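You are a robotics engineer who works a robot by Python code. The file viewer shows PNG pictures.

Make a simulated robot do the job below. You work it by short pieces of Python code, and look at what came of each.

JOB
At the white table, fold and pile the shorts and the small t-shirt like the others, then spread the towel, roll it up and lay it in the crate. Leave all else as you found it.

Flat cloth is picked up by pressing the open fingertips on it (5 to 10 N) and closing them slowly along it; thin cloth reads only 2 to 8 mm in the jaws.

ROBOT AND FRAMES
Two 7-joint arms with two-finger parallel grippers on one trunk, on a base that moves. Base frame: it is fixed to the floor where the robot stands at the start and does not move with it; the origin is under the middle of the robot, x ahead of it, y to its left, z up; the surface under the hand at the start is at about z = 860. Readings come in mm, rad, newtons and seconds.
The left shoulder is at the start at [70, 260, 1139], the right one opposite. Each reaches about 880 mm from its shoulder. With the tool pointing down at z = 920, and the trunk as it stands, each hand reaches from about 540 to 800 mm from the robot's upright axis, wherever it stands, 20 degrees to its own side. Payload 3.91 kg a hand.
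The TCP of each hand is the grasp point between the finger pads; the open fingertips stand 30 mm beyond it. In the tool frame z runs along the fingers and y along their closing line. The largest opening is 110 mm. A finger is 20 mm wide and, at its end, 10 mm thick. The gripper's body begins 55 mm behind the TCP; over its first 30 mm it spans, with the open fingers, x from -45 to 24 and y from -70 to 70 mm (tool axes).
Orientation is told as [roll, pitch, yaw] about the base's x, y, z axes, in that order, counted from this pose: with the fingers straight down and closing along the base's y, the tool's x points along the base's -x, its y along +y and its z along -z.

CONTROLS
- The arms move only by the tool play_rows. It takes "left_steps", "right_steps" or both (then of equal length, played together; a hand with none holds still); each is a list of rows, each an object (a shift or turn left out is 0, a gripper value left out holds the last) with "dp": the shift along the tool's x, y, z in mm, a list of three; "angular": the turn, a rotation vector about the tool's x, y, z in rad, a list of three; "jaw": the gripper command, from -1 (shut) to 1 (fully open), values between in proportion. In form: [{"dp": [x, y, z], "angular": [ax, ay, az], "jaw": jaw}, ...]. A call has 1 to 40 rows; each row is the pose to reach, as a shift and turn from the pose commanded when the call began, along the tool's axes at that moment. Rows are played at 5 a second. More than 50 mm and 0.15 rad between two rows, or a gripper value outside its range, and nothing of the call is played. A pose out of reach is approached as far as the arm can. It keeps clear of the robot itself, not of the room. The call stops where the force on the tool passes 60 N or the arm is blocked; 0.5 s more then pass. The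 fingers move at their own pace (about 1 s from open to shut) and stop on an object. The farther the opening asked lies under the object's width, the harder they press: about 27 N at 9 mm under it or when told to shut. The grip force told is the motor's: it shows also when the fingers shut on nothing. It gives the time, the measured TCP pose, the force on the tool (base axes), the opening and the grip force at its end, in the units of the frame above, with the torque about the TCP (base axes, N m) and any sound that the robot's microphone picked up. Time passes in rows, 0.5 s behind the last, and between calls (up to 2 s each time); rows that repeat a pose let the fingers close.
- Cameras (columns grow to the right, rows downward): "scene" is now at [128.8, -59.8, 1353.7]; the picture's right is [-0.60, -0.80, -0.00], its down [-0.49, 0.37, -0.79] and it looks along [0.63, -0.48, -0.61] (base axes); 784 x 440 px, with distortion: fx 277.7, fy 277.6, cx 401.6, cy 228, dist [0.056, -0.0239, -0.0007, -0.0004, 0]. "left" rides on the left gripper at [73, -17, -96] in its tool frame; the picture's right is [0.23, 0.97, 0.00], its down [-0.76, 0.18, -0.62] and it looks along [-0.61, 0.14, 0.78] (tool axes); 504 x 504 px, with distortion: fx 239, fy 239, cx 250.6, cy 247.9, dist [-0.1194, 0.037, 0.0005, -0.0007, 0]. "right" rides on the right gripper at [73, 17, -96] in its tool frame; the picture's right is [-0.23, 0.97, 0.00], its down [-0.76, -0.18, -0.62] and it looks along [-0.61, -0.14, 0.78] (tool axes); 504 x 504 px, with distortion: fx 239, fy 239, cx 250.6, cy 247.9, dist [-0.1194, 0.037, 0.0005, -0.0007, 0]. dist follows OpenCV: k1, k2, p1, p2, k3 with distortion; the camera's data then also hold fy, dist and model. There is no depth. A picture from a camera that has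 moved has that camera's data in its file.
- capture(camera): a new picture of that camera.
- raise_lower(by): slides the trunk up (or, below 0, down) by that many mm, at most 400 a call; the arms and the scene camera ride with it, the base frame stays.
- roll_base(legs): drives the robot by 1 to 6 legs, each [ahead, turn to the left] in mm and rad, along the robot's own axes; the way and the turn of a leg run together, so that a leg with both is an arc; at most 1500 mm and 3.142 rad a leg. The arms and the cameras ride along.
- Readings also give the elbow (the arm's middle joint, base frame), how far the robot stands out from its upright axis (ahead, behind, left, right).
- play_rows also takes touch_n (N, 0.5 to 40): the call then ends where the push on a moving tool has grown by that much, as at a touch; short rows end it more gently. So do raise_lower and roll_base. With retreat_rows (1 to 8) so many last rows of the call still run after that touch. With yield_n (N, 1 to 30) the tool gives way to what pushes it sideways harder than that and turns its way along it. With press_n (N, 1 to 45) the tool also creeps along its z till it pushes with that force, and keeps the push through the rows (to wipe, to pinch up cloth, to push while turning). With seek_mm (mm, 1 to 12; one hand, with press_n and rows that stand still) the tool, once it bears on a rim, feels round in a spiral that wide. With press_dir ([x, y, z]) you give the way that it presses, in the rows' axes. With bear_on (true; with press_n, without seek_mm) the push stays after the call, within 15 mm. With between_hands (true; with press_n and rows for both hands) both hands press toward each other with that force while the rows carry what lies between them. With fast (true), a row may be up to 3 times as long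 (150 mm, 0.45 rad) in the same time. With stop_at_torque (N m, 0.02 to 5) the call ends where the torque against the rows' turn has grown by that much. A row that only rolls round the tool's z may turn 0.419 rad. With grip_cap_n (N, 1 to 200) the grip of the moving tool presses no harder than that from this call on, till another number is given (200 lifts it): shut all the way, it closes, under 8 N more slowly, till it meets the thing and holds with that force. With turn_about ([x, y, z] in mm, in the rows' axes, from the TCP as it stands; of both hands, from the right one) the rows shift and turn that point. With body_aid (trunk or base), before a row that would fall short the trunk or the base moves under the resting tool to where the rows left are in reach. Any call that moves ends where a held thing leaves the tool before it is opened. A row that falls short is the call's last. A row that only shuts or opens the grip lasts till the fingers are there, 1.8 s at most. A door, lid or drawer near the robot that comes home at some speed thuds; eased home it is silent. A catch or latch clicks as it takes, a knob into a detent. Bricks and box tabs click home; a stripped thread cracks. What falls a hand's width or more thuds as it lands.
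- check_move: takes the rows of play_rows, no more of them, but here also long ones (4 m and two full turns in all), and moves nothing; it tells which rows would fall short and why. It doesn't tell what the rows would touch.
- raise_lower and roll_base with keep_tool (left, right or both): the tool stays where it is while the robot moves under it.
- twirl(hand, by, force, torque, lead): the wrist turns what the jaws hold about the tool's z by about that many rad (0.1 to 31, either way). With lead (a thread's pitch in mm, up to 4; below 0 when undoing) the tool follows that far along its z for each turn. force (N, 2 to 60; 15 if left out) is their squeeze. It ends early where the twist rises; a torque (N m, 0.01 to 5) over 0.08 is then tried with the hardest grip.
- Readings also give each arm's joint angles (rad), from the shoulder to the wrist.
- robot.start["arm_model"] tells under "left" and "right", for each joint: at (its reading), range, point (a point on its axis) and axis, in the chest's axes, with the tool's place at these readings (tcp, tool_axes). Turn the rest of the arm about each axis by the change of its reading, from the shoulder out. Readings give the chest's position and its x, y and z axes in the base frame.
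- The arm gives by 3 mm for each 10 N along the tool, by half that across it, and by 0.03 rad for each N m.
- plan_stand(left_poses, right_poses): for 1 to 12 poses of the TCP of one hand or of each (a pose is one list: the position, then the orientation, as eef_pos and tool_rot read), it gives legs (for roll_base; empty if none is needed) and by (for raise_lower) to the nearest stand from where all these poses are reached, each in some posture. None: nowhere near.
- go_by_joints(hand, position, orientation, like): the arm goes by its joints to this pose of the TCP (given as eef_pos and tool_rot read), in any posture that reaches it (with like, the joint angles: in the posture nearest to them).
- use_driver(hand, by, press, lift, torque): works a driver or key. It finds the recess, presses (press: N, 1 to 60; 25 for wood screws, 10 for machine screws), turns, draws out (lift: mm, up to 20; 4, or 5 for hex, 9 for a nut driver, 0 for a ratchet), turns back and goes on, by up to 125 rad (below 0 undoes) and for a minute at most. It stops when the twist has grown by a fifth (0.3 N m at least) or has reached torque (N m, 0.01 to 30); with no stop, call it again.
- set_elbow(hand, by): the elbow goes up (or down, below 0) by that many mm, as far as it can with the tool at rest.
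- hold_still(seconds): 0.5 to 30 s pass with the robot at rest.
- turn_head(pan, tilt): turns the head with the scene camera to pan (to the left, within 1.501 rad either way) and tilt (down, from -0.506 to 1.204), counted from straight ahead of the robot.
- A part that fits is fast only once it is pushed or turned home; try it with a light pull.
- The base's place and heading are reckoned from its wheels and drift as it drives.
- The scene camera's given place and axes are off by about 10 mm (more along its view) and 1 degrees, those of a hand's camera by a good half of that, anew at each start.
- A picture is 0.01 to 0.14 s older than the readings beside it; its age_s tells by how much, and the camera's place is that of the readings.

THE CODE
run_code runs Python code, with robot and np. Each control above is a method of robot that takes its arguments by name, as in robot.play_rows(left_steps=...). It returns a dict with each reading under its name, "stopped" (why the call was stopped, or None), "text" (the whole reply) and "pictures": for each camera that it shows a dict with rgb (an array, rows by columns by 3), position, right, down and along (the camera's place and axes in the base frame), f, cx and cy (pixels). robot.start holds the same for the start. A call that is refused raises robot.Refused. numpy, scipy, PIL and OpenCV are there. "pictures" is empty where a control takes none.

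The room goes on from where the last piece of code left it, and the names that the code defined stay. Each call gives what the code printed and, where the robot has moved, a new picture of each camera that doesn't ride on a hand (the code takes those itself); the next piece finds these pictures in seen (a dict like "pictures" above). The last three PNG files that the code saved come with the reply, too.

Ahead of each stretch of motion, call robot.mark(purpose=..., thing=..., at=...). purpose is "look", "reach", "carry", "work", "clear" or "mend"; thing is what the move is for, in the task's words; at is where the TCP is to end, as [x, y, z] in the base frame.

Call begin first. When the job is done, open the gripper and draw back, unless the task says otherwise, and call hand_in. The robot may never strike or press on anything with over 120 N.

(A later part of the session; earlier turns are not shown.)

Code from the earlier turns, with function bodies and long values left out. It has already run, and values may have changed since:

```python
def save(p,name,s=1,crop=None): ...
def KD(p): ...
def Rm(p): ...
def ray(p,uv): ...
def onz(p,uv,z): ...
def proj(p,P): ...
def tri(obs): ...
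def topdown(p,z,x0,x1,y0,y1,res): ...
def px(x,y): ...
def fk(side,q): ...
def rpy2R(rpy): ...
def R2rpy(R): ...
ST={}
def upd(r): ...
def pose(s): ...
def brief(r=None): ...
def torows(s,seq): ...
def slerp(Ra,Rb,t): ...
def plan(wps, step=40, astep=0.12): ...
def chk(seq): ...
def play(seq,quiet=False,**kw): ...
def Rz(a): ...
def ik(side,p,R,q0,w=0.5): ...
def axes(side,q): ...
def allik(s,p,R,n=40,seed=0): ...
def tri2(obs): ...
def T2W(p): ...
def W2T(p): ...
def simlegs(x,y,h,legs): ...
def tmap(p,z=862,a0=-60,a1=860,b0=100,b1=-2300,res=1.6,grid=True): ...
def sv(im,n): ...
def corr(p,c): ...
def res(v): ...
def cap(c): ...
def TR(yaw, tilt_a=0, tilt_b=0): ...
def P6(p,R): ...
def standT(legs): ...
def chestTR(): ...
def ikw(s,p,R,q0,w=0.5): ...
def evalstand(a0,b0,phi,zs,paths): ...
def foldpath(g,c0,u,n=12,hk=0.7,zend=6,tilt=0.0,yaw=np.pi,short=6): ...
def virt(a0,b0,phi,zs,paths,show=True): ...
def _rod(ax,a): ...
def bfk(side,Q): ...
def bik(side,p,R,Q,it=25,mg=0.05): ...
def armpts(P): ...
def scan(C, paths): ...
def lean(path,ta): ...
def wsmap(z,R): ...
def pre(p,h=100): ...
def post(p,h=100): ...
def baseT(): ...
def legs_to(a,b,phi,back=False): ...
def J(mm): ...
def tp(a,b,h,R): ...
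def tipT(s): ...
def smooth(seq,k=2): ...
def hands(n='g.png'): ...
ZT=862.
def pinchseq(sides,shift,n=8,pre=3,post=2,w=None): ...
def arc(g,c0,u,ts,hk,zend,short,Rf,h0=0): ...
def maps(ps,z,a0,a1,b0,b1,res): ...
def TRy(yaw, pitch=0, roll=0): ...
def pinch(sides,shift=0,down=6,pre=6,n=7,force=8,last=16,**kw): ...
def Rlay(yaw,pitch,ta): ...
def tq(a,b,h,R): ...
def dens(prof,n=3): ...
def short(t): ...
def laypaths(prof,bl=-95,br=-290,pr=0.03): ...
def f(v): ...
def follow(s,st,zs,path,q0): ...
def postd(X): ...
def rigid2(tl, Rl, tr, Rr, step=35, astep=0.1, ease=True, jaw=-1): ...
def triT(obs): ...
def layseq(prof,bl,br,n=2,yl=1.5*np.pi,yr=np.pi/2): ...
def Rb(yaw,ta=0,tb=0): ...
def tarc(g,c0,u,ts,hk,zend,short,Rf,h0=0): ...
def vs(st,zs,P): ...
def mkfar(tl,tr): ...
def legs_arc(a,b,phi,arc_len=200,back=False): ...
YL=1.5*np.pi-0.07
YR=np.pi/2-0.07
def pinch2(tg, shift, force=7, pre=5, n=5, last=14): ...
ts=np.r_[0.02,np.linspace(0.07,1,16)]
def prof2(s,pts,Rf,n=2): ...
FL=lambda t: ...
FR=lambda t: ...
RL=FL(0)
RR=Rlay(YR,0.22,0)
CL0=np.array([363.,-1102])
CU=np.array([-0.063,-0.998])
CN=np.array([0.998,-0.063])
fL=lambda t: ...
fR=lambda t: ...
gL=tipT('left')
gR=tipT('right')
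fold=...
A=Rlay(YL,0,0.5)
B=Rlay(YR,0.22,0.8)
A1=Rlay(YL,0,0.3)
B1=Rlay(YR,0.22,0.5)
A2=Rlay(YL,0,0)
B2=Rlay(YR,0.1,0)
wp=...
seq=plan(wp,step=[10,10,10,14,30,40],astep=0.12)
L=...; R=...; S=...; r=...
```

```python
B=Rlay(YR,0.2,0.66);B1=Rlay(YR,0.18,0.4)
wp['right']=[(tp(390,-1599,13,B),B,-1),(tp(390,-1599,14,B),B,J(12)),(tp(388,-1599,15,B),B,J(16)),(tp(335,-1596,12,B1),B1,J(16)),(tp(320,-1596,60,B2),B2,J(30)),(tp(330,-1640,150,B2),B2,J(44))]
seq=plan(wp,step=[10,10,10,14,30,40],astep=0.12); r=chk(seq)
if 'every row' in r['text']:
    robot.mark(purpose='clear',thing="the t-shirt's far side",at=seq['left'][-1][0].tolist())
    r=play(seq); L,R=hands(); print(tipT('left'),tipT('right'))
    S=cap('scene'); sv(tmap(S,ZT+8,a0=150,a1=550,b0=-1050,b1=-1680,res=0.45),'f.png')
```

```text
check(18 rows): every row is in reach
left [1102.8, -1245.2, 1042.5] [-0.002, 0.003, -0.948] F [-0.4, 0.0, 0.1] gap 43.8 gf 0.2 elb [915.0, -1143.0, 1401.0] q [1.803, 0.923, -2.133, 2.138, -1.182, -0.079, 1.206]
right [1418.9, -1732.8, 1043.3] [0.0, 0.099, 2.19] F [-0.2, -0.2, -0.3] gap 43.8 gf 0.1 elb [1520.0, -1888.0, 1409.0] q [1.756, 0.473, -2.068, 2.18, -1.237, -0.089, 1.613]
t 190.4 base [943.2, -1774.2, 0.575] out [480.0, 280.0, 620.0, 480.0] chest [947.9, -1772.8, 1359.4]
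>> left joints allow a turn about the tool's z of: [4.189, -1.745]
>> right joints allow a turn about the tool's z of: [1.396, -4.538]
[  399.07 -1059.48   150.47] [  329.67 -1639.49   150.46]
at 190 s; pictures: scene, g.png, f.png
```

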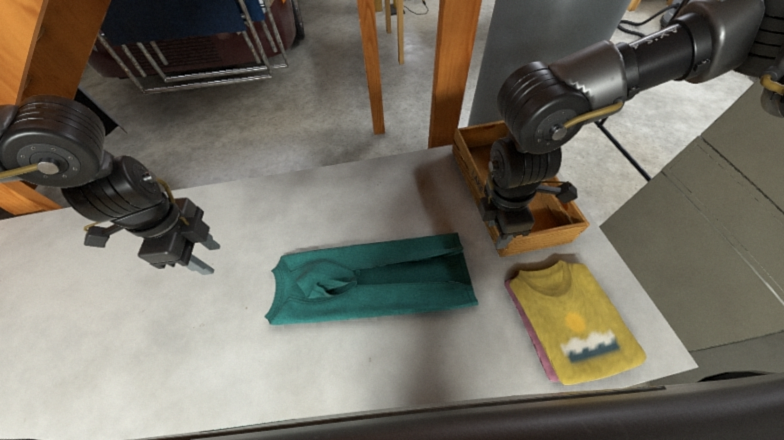

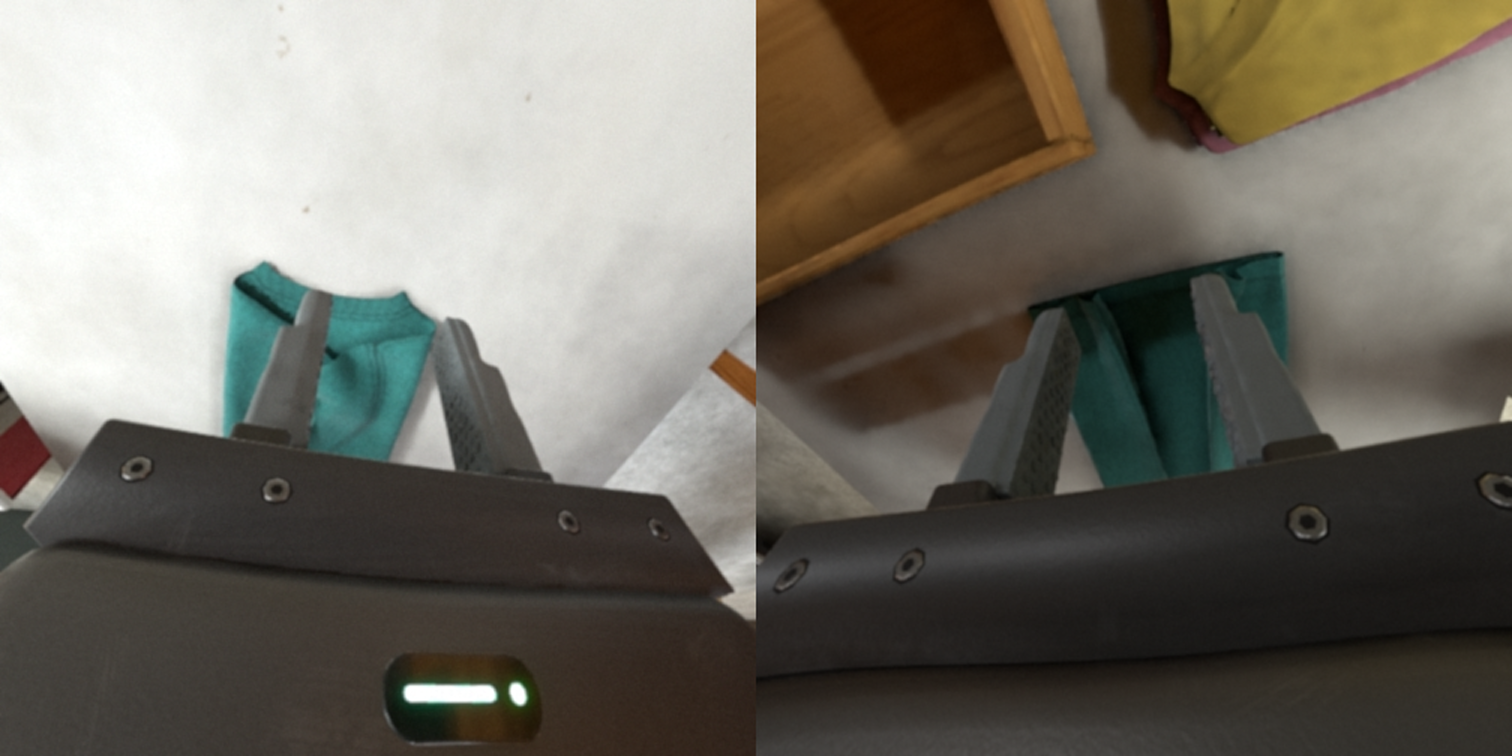

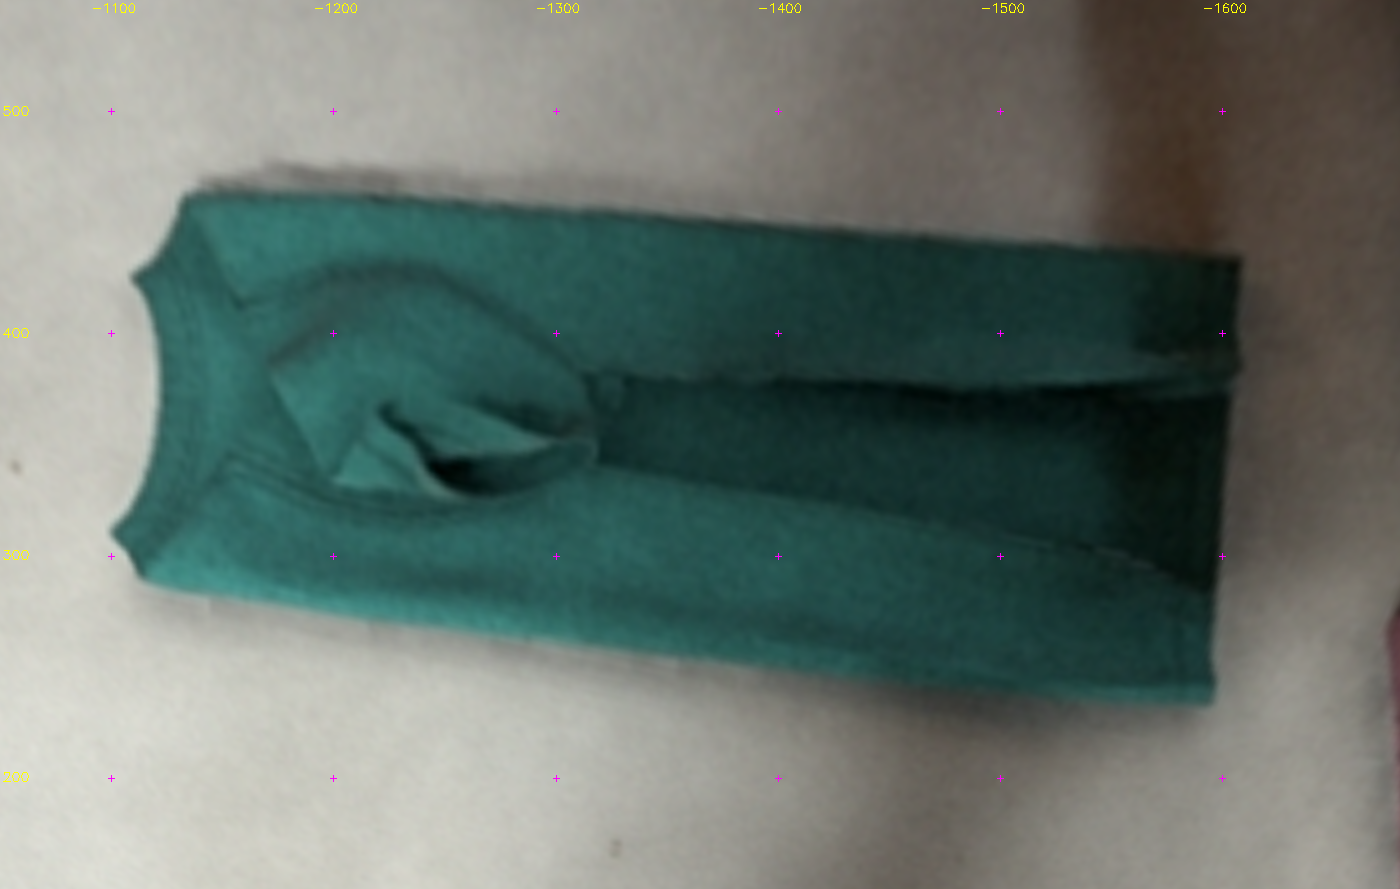

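```python
A=TR(np.pi-0.07,0.0); A0=TR(np.pi+0.3,0)
seq=smooth(plan({'left':[(tp(415,-1245,60,A0),A0,J(44)),(tp(405,-1252,17,A),A,J(44)),(tp(340,-1254,15,A),A,J(44)),(tp(275,-1256,13,A),A,J(44)),(tp(265,-1256,50,A),A,J(44)),(tp(330,-1200,130,A),A,J(44))]},step=[35,20,14,14,25,40],astep=0.145),1)
r=chk(seq)
if 'every row' in r['text']:
    robot.mark(purpose='mend',thing="the t-shirt's bunched sleeve",at=tp(275,-1256,13,A).tolist())
    r=play(seq); L,R=hands(); print(tipT('left'),tipT('right'))
    S=cap('scene'); sv(np.hstack([tmap(p,ZT+12,a0=200,a1=520,b0=-1070,b1=-1420,res=0.46) for p in(S,L)]),'f.png')
```

```text
check(27 rows): every row is in reach
left [1140.0, -1397.6, 1021.9] [0.002, 0.002, -2.517] F [-0.4, -0.2, 0.1] gap 43.8 gf 0.1 elb [1069.0, -1198.0, 1389.0] q [1.707, 0.492, -2.105, 2.342, -1.14, -0.23, 0.243]
right [1419.9, -1732.8, 1042.9] [0.0, 0.099, 2.19] F [-0.3, -0.1, -0.3] gap 43.8 gf 0.0 elb [1519.0, -1888.0, 1408.0] q [1.759, 0.475, -2.065, 2.182, -1.239, -0.084, 1.613]
t 196.4 base [943.2, -1774.2, 0.575] out [480.0, 280.0, 490.0, 480.0] chest [948.8, -1773.0, 1357.2]
>> left joints allow a turn about the tool's z of: [3.142, -2.618]
[  330.21 -1200.54   129.88] [  330.44 -1640.13   150.06]
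at 196 s; pictures: scene, g.png, f.png
```

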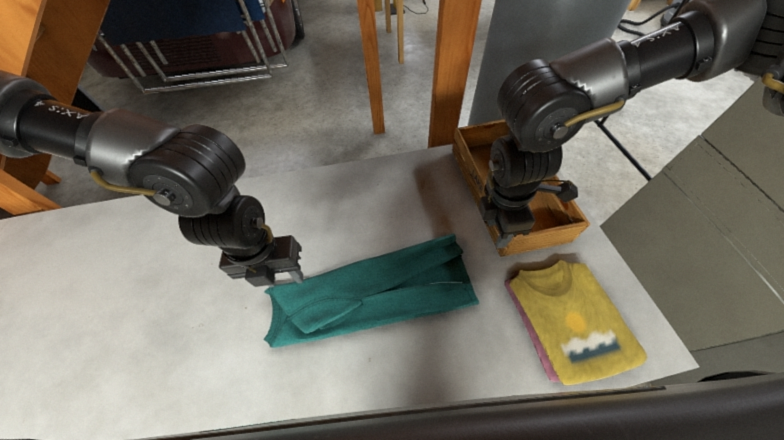

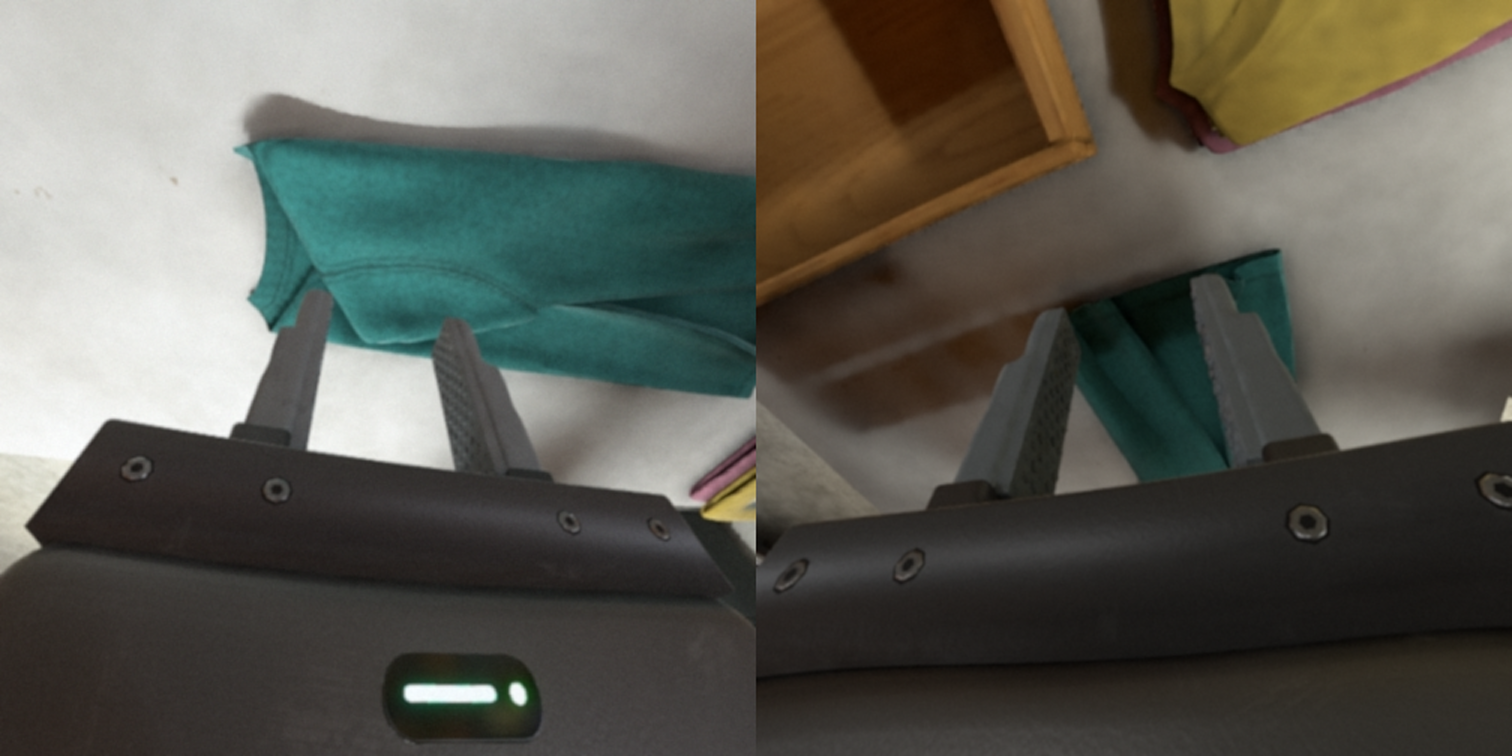

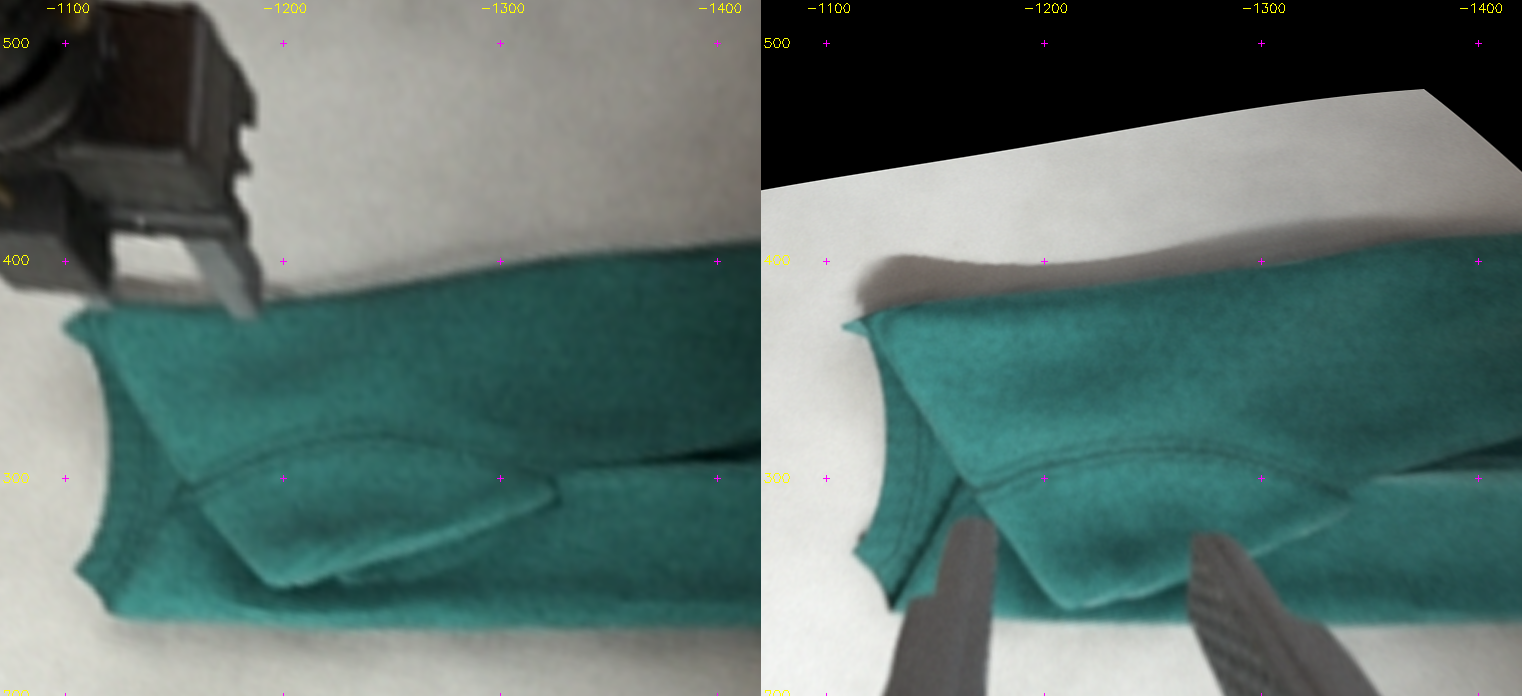

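```python
sv(tmap(S,ZT+8,a0=150,a1=550,b0=-1050,b1=-1680,res=0.45),'f.png'); save(L,'l.png',4,(130,50,504,290))
print('sleeve corner',triT([(S,proj(S,T2W([250,-1198,ZT+12]))[0]),(L,proj(L,T2W([240,-1212,ZT+12]))[0])]))
print('seam',triT([(S,proj(S,T2W([291,-1158,ZT+12]))[0]),(L,proj(L,T2W([291,-1167,ZT+12]))[0])]))
print('neck',triT([(S,proj(S,T2W([258,-1104,ZT+12]))[0]),(L,proj(L,T2W([267,-1112,ZT+12]))[0])]))
print('lower corner',triT([(S,proj(S,T2W([290,-1327,ZT+12]))[0]),(L,proj(L,T2W([290,-1341,ZT+12]))[0])]))
```

```text
sleeve corner (array([  248., -1207.,    27.]), array([4.5, 4.5]))
seam (array([  291., -1163.,    16.]), array([4.2, 4.2]))
neck (array([  261., -1105.,     3.]), array([4.4, 4.4]))
lower corner (array([  291., -1332.,    21.]), array([5.2, 5.2]))
at 196 s; pictures: f.png, l.png
```

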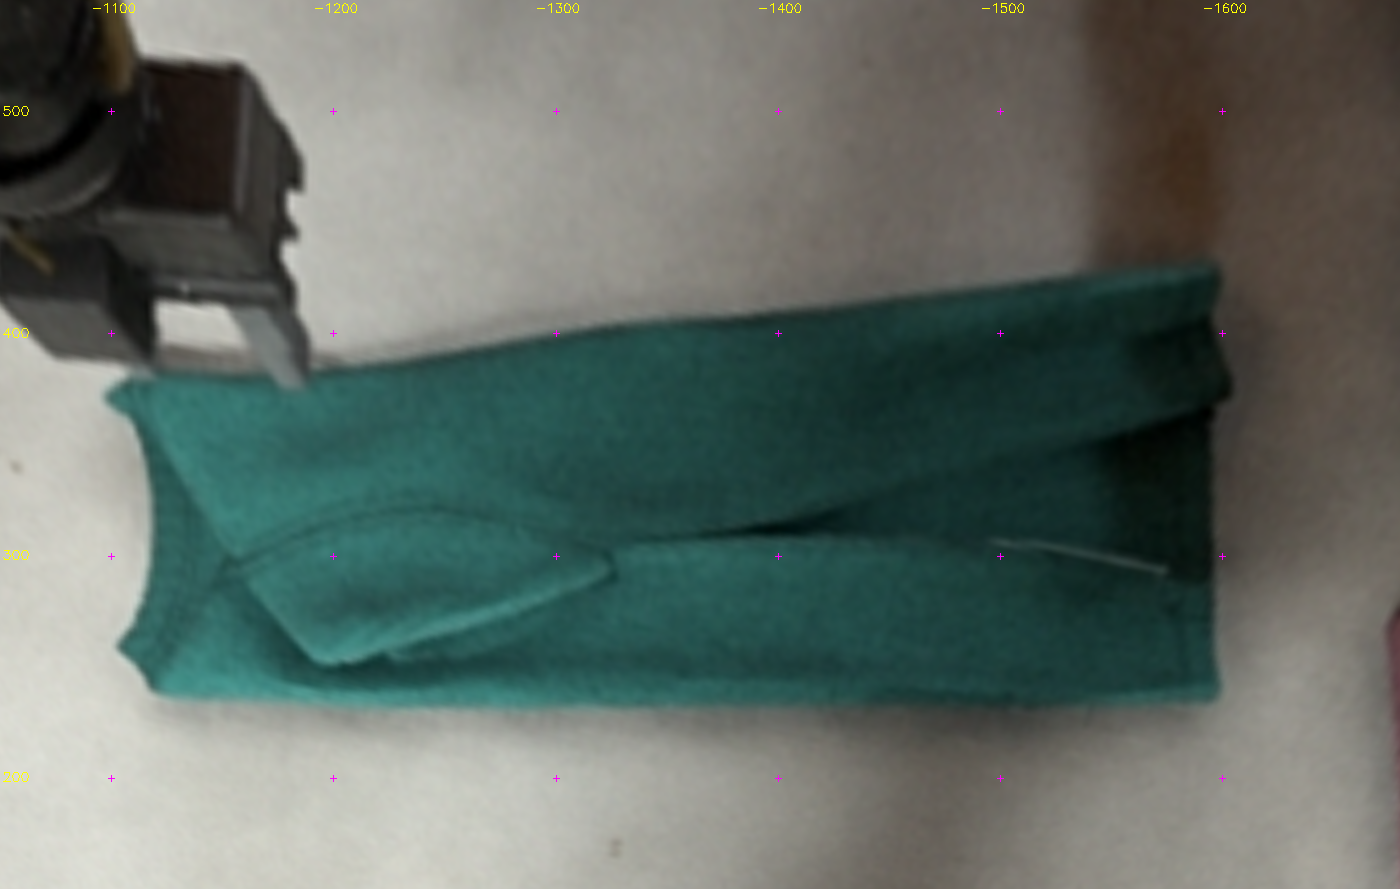

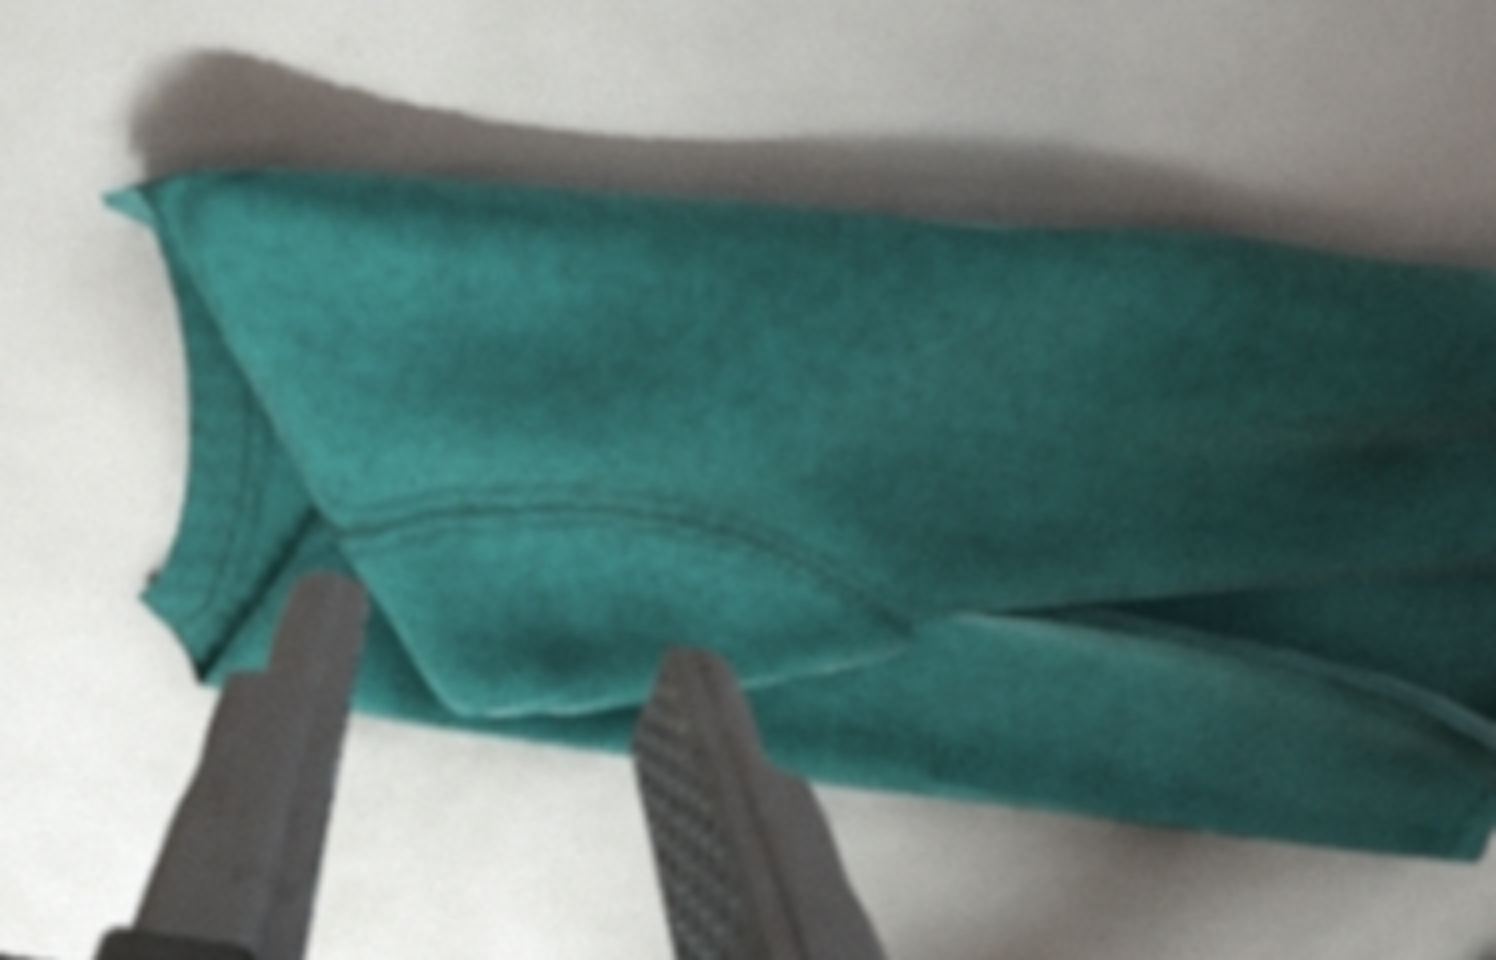

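```python
RL=TRy(1.5*np.pi,-0.1); RR=TRy(np.pi/2,-0.12)
seq=smooth(plan({'left':[(tp(305,-1158,70,RL),RL,J(54)),(tp(293,-1156,24,RL),RL,J(54))],'right':[(tp(305,-1370,80,RR),RR,J(60)),(tp(300,-1352,24,RR),RR,J(60))]},step=[35,20],astep=0.14),1)
r=chk({'left':seq['left']+[(tp(293,-1156,-3,RL),RL,None),(tp(322,-1156,-3,RL),RL,None)],'right':seq['right']+[(tp(300,-1352,-3,RR),RR,None),(tp(325,-1352,-3,RR),RR,None)]})
if 'every row' in r['text']:
    robot.mark(purpose='mend',thing="the t-shirt's far fold",at=seq['left'][-1][0].tolist())
    r=play(seq); L,R=hands()
    sv(np.hstack([tmap(p,ZT+8,a0=200,a1=460,b0=b,b1=b-250,res=0.35) for p,b in((L,-1060),(R,-1230))]),'f.png')
```

```text
check(17 rows): every row is in reach
left [1081.0, -1384.3, 916.9] [0.0, -0.099, -0.873] F [0.0, -0.1, 0.0] gap 53.7 gf 0.0 elb [987.0, -1164.0, 1288.0] q [1.398, 0.714, -2.187, 2.253, -0.927, -0.539, 1.492]
right [1214.5, -1537.2, 916.6] [0.0, -0.119, 2.274] F [-0.3, -0.1, 0.2] gap 59.6 gf 0.1 elb [1409.0, -1689.0, 1273.0] q [1.379, -0.136, -2.025, 1.738, -1.058, -0.278, 1.71]
t 200.4 base [943.2, -1774.2, 0.575] out [500.0, 280.0, 570.0, 320.0] chest [948.0, -1772.5, 1357.7]
>> left joints allow a turn about the tool's z of: [4.363, -1.396]
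>> right joints allow a turn about the tool's z of: [1.396, -4.887]
at 200 s; pictures: scene, g.png, f.png
```

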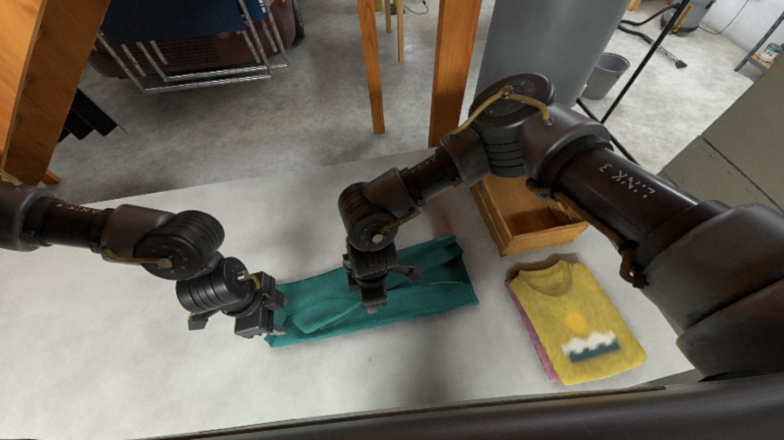

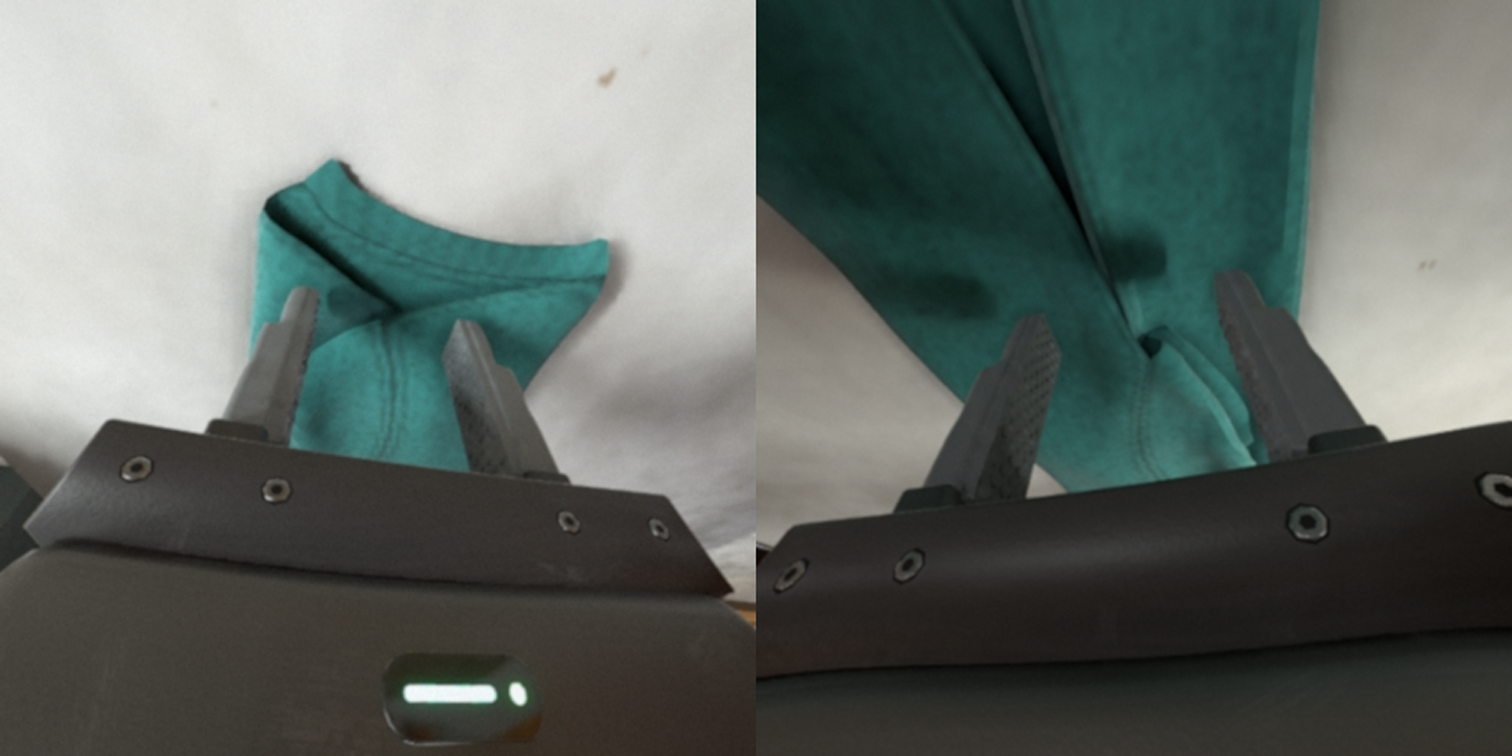

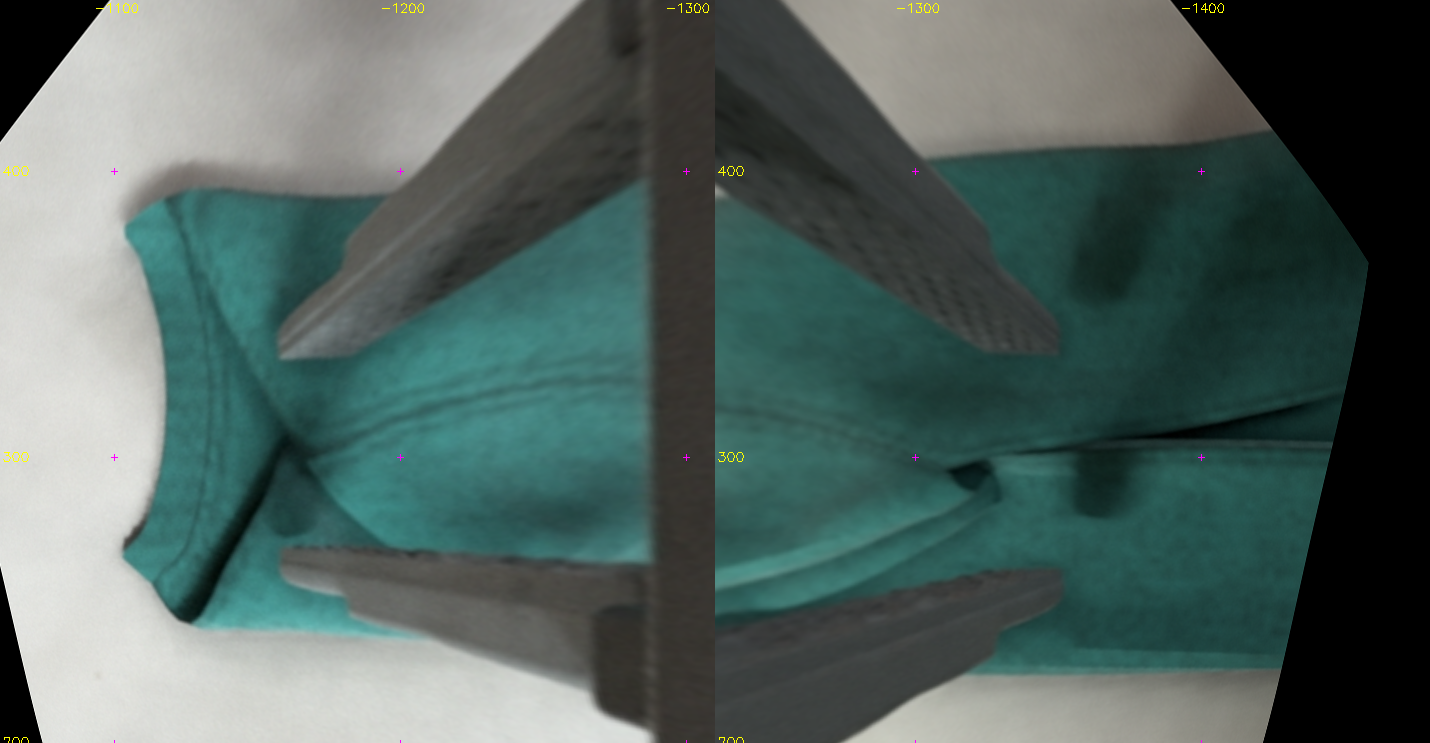

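```python
seq={}
for s,(a,b),sg in(('left',(291,-1160),1),('right',(300,-1352),-1)):
    p0,R=pose(s); p=tp(a,b,8,R); g=ST[s+'_finger_gap']; q=[((p+p0)/2,R,None)]+[(p,R,None)]*5
    for k in range(1,9):
        gk=g+(110-g)*k/8; q.append((p+R[:,1]*sg*(gk-g)/2,R,J(gk)))
    q.append(q[-1]); seq[s]=q
robot.mark(purpose='mend',thing="the t-shirt's far fold",at=seq['left'][-1][0].tolist())
r=play(seq,press_n=3); print(tipT('left'),tipT('right')); L,R=hands()
S=cap('scene'); sv(tmap(S,ZT+8,a0=150,a1=550,b0=-1050,b1=-1680,res=0.45),'f.png')
```

```text
left [1104.5, -1371.6, 895.6] [0.0, -0.101, -0.874] F [-0.8, -0.9, 2.5] gap 109.8 gf 0.2 elb [989.0, -1167.0, 1277.0] q [1.36, 0.702, -2.157, 2.121, -0.888, -0.482, 1.386]
right [1234.8, -1519.1, 895.4] [0.0, -0.119, 2.274] F [-0.6, -0.5, 3.1] gap 109.8 gf 0.0 elb [1406.0, -1691.0, 1261.0] q [1.344, -0.134, -2.04, 1.599, -1.016, -0.239, 1.581]
t 203.9 base [943.2, -1774.2, 0.575] out [500.0, 280.0, 560.0, 320.0] chest [947.7, -1773.1, 1357.7]
>> left joints allow a turn about the tool's z of: [4.363, -1.571]
>> right joints allow a turn about the tool's z of: [1.571, -4.887]
[  319.53 -1160.8      2.74] [  325.2  -1350.94     2.42]
at 204 s; pictures: scene, g.png, f.png
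```

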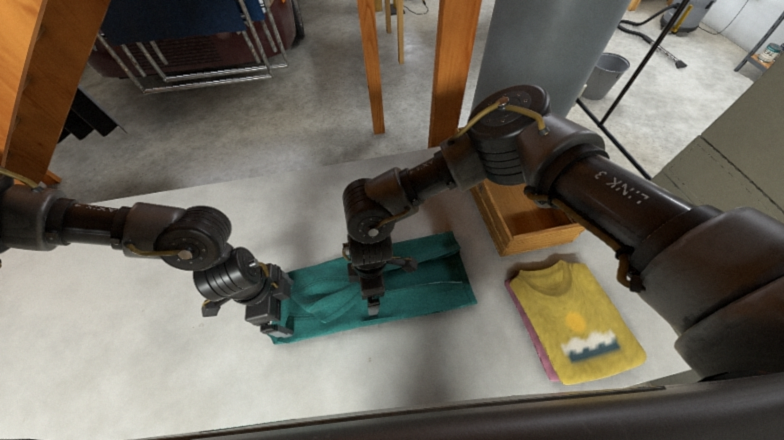

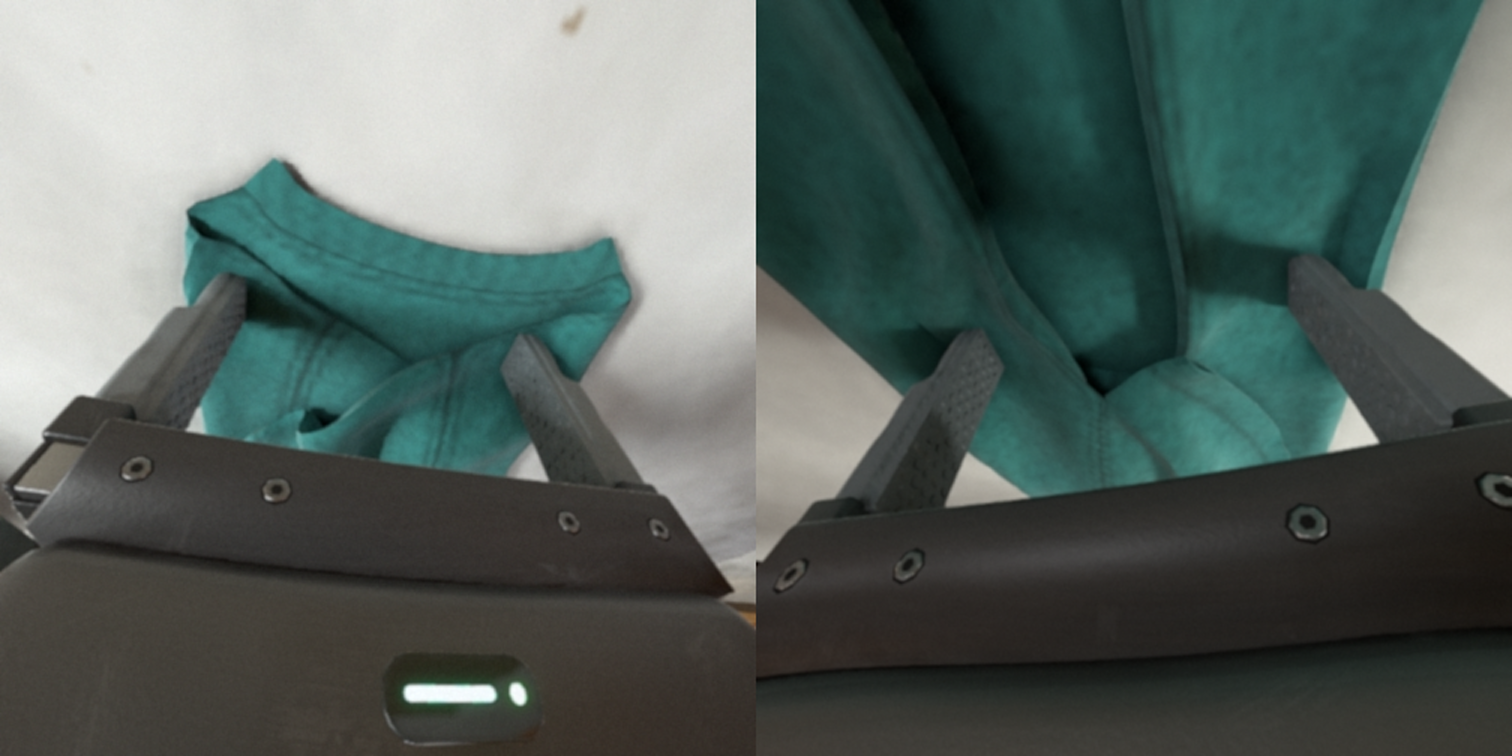

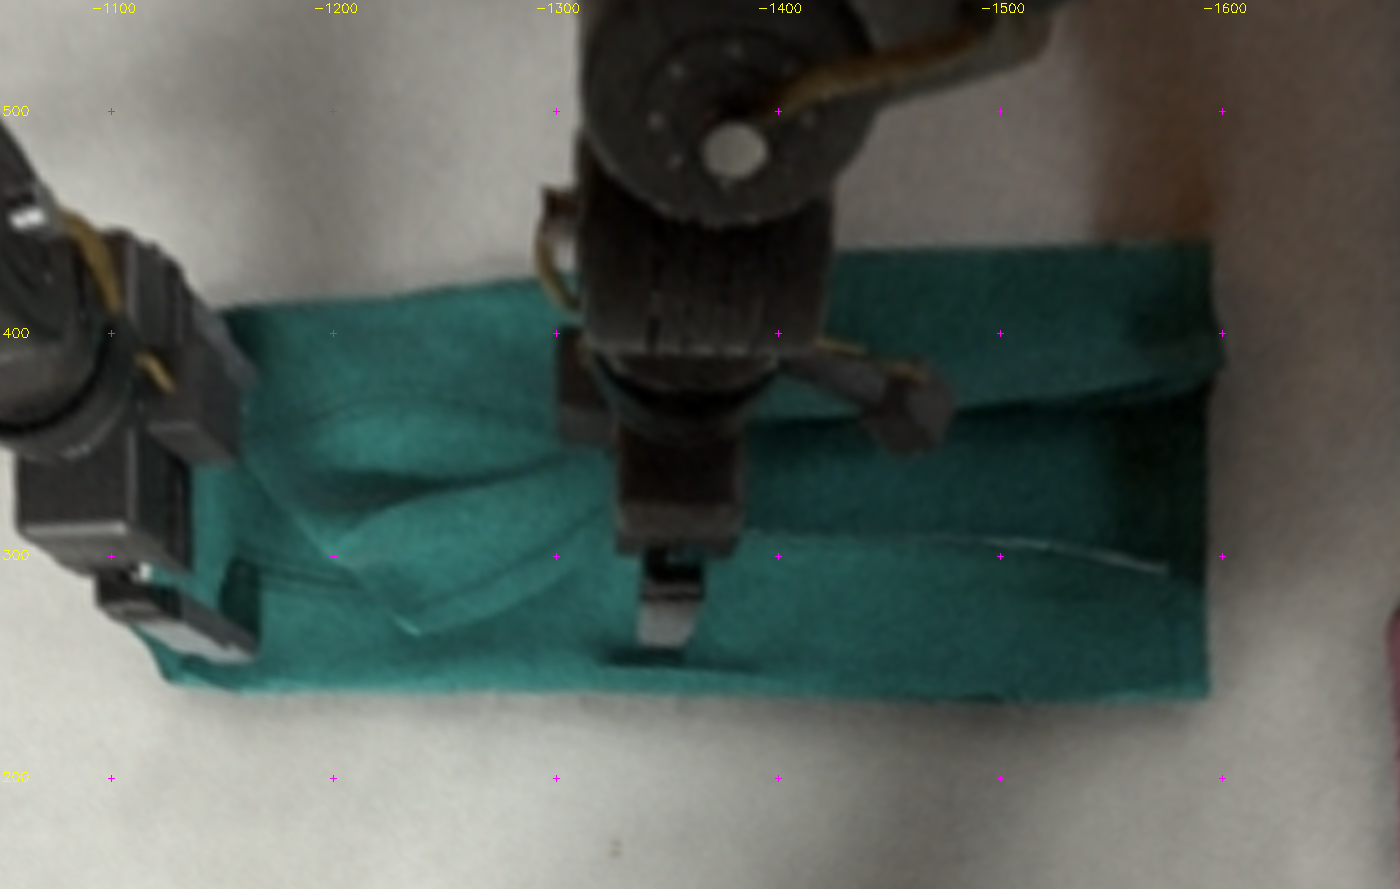

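```python
seq=plan({'left':[(tp(320,-1161,30,RL),RL,1),(tp(322,-1178,32,RL),RL,J(68)),(tp(322,-1178,28,RL),RL,J(68)),(tp(322,-1178,24,RL),RL,J(68))],
 'right':[(tp(325,-1351,35,RR),RR,1),(tp(330,-1400,75,RR),RR,J(80)),(tp(330,-1470,110,RR),RR,J(60)),(tp(330,-1540,130,RR),RR,J(44))]},step=[18,40,40,40])
r=play(seq,quiet=True); print(r['stopped'],ST['left_finger_gap'])
p0,R=pose('left'); p=tp(322,-1178,8,R); g=68; q=[((p+p0)/2,R,None)]+[(p,R,None)]*5+[(p,R,J(g+(110-g)*k/7)) for k in range(1,8)]+[(p,R,1)]
r=play({'left':q},press_n=3,quiet=True); print(r['stopped'],tipT('left'))
A=TR(1.5*np.pi-0.3)
seq=plan({'left':[(tp(322,-1178,35,RL),RL,1),(tp(370,-1090,130,A),A,J(44))]},step=[18,40])
robot.mark(purpose='clear',thing="the t-shirt",at=seq['left'][-1][0].tolist())
r=play(seq); L,R=hands()
S=cap('scene'); sv(tmap(S,ZT+8,a0=150,a1=550,b0=-1050,b1=-1680,res=0.45),'f.png')
```

```text
None 67.5
None [  321.27 -1179.31     2.53]
left [1100.3, -1286.6, 1022.0] [-0.002, 0.002, -1.183] F [-0.3, 0.3, 0.2] gap 43.8 gf 0.2 elb [941.0, -1146.0, 1385.0] q [1.733, 0.857, -2.124, 2.232, -1.162, -0.171, 1.121]
right [1359.3, -1661.6, 1021.9] [0.002, -0.12, 2.258] F [-0.4, -0.1, -0.1] gap 44.0 gf 0.1 elb [1516.0, -1858.0, 1368.0] q [1.634, 0.401, -1.962, 2.14, -1.107, -0.145, 1.574]
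t 211.2 base [943.2, -1774.2, 0.575] out [490.0, 280.0, 610.0, 450.0] chest [948.5, -1772.6, 1357.7]
>> left joints allow a turn about the tool's z of: [4.014, -1.745]
at 211 s; pictures: scene, g.png, f.png
```

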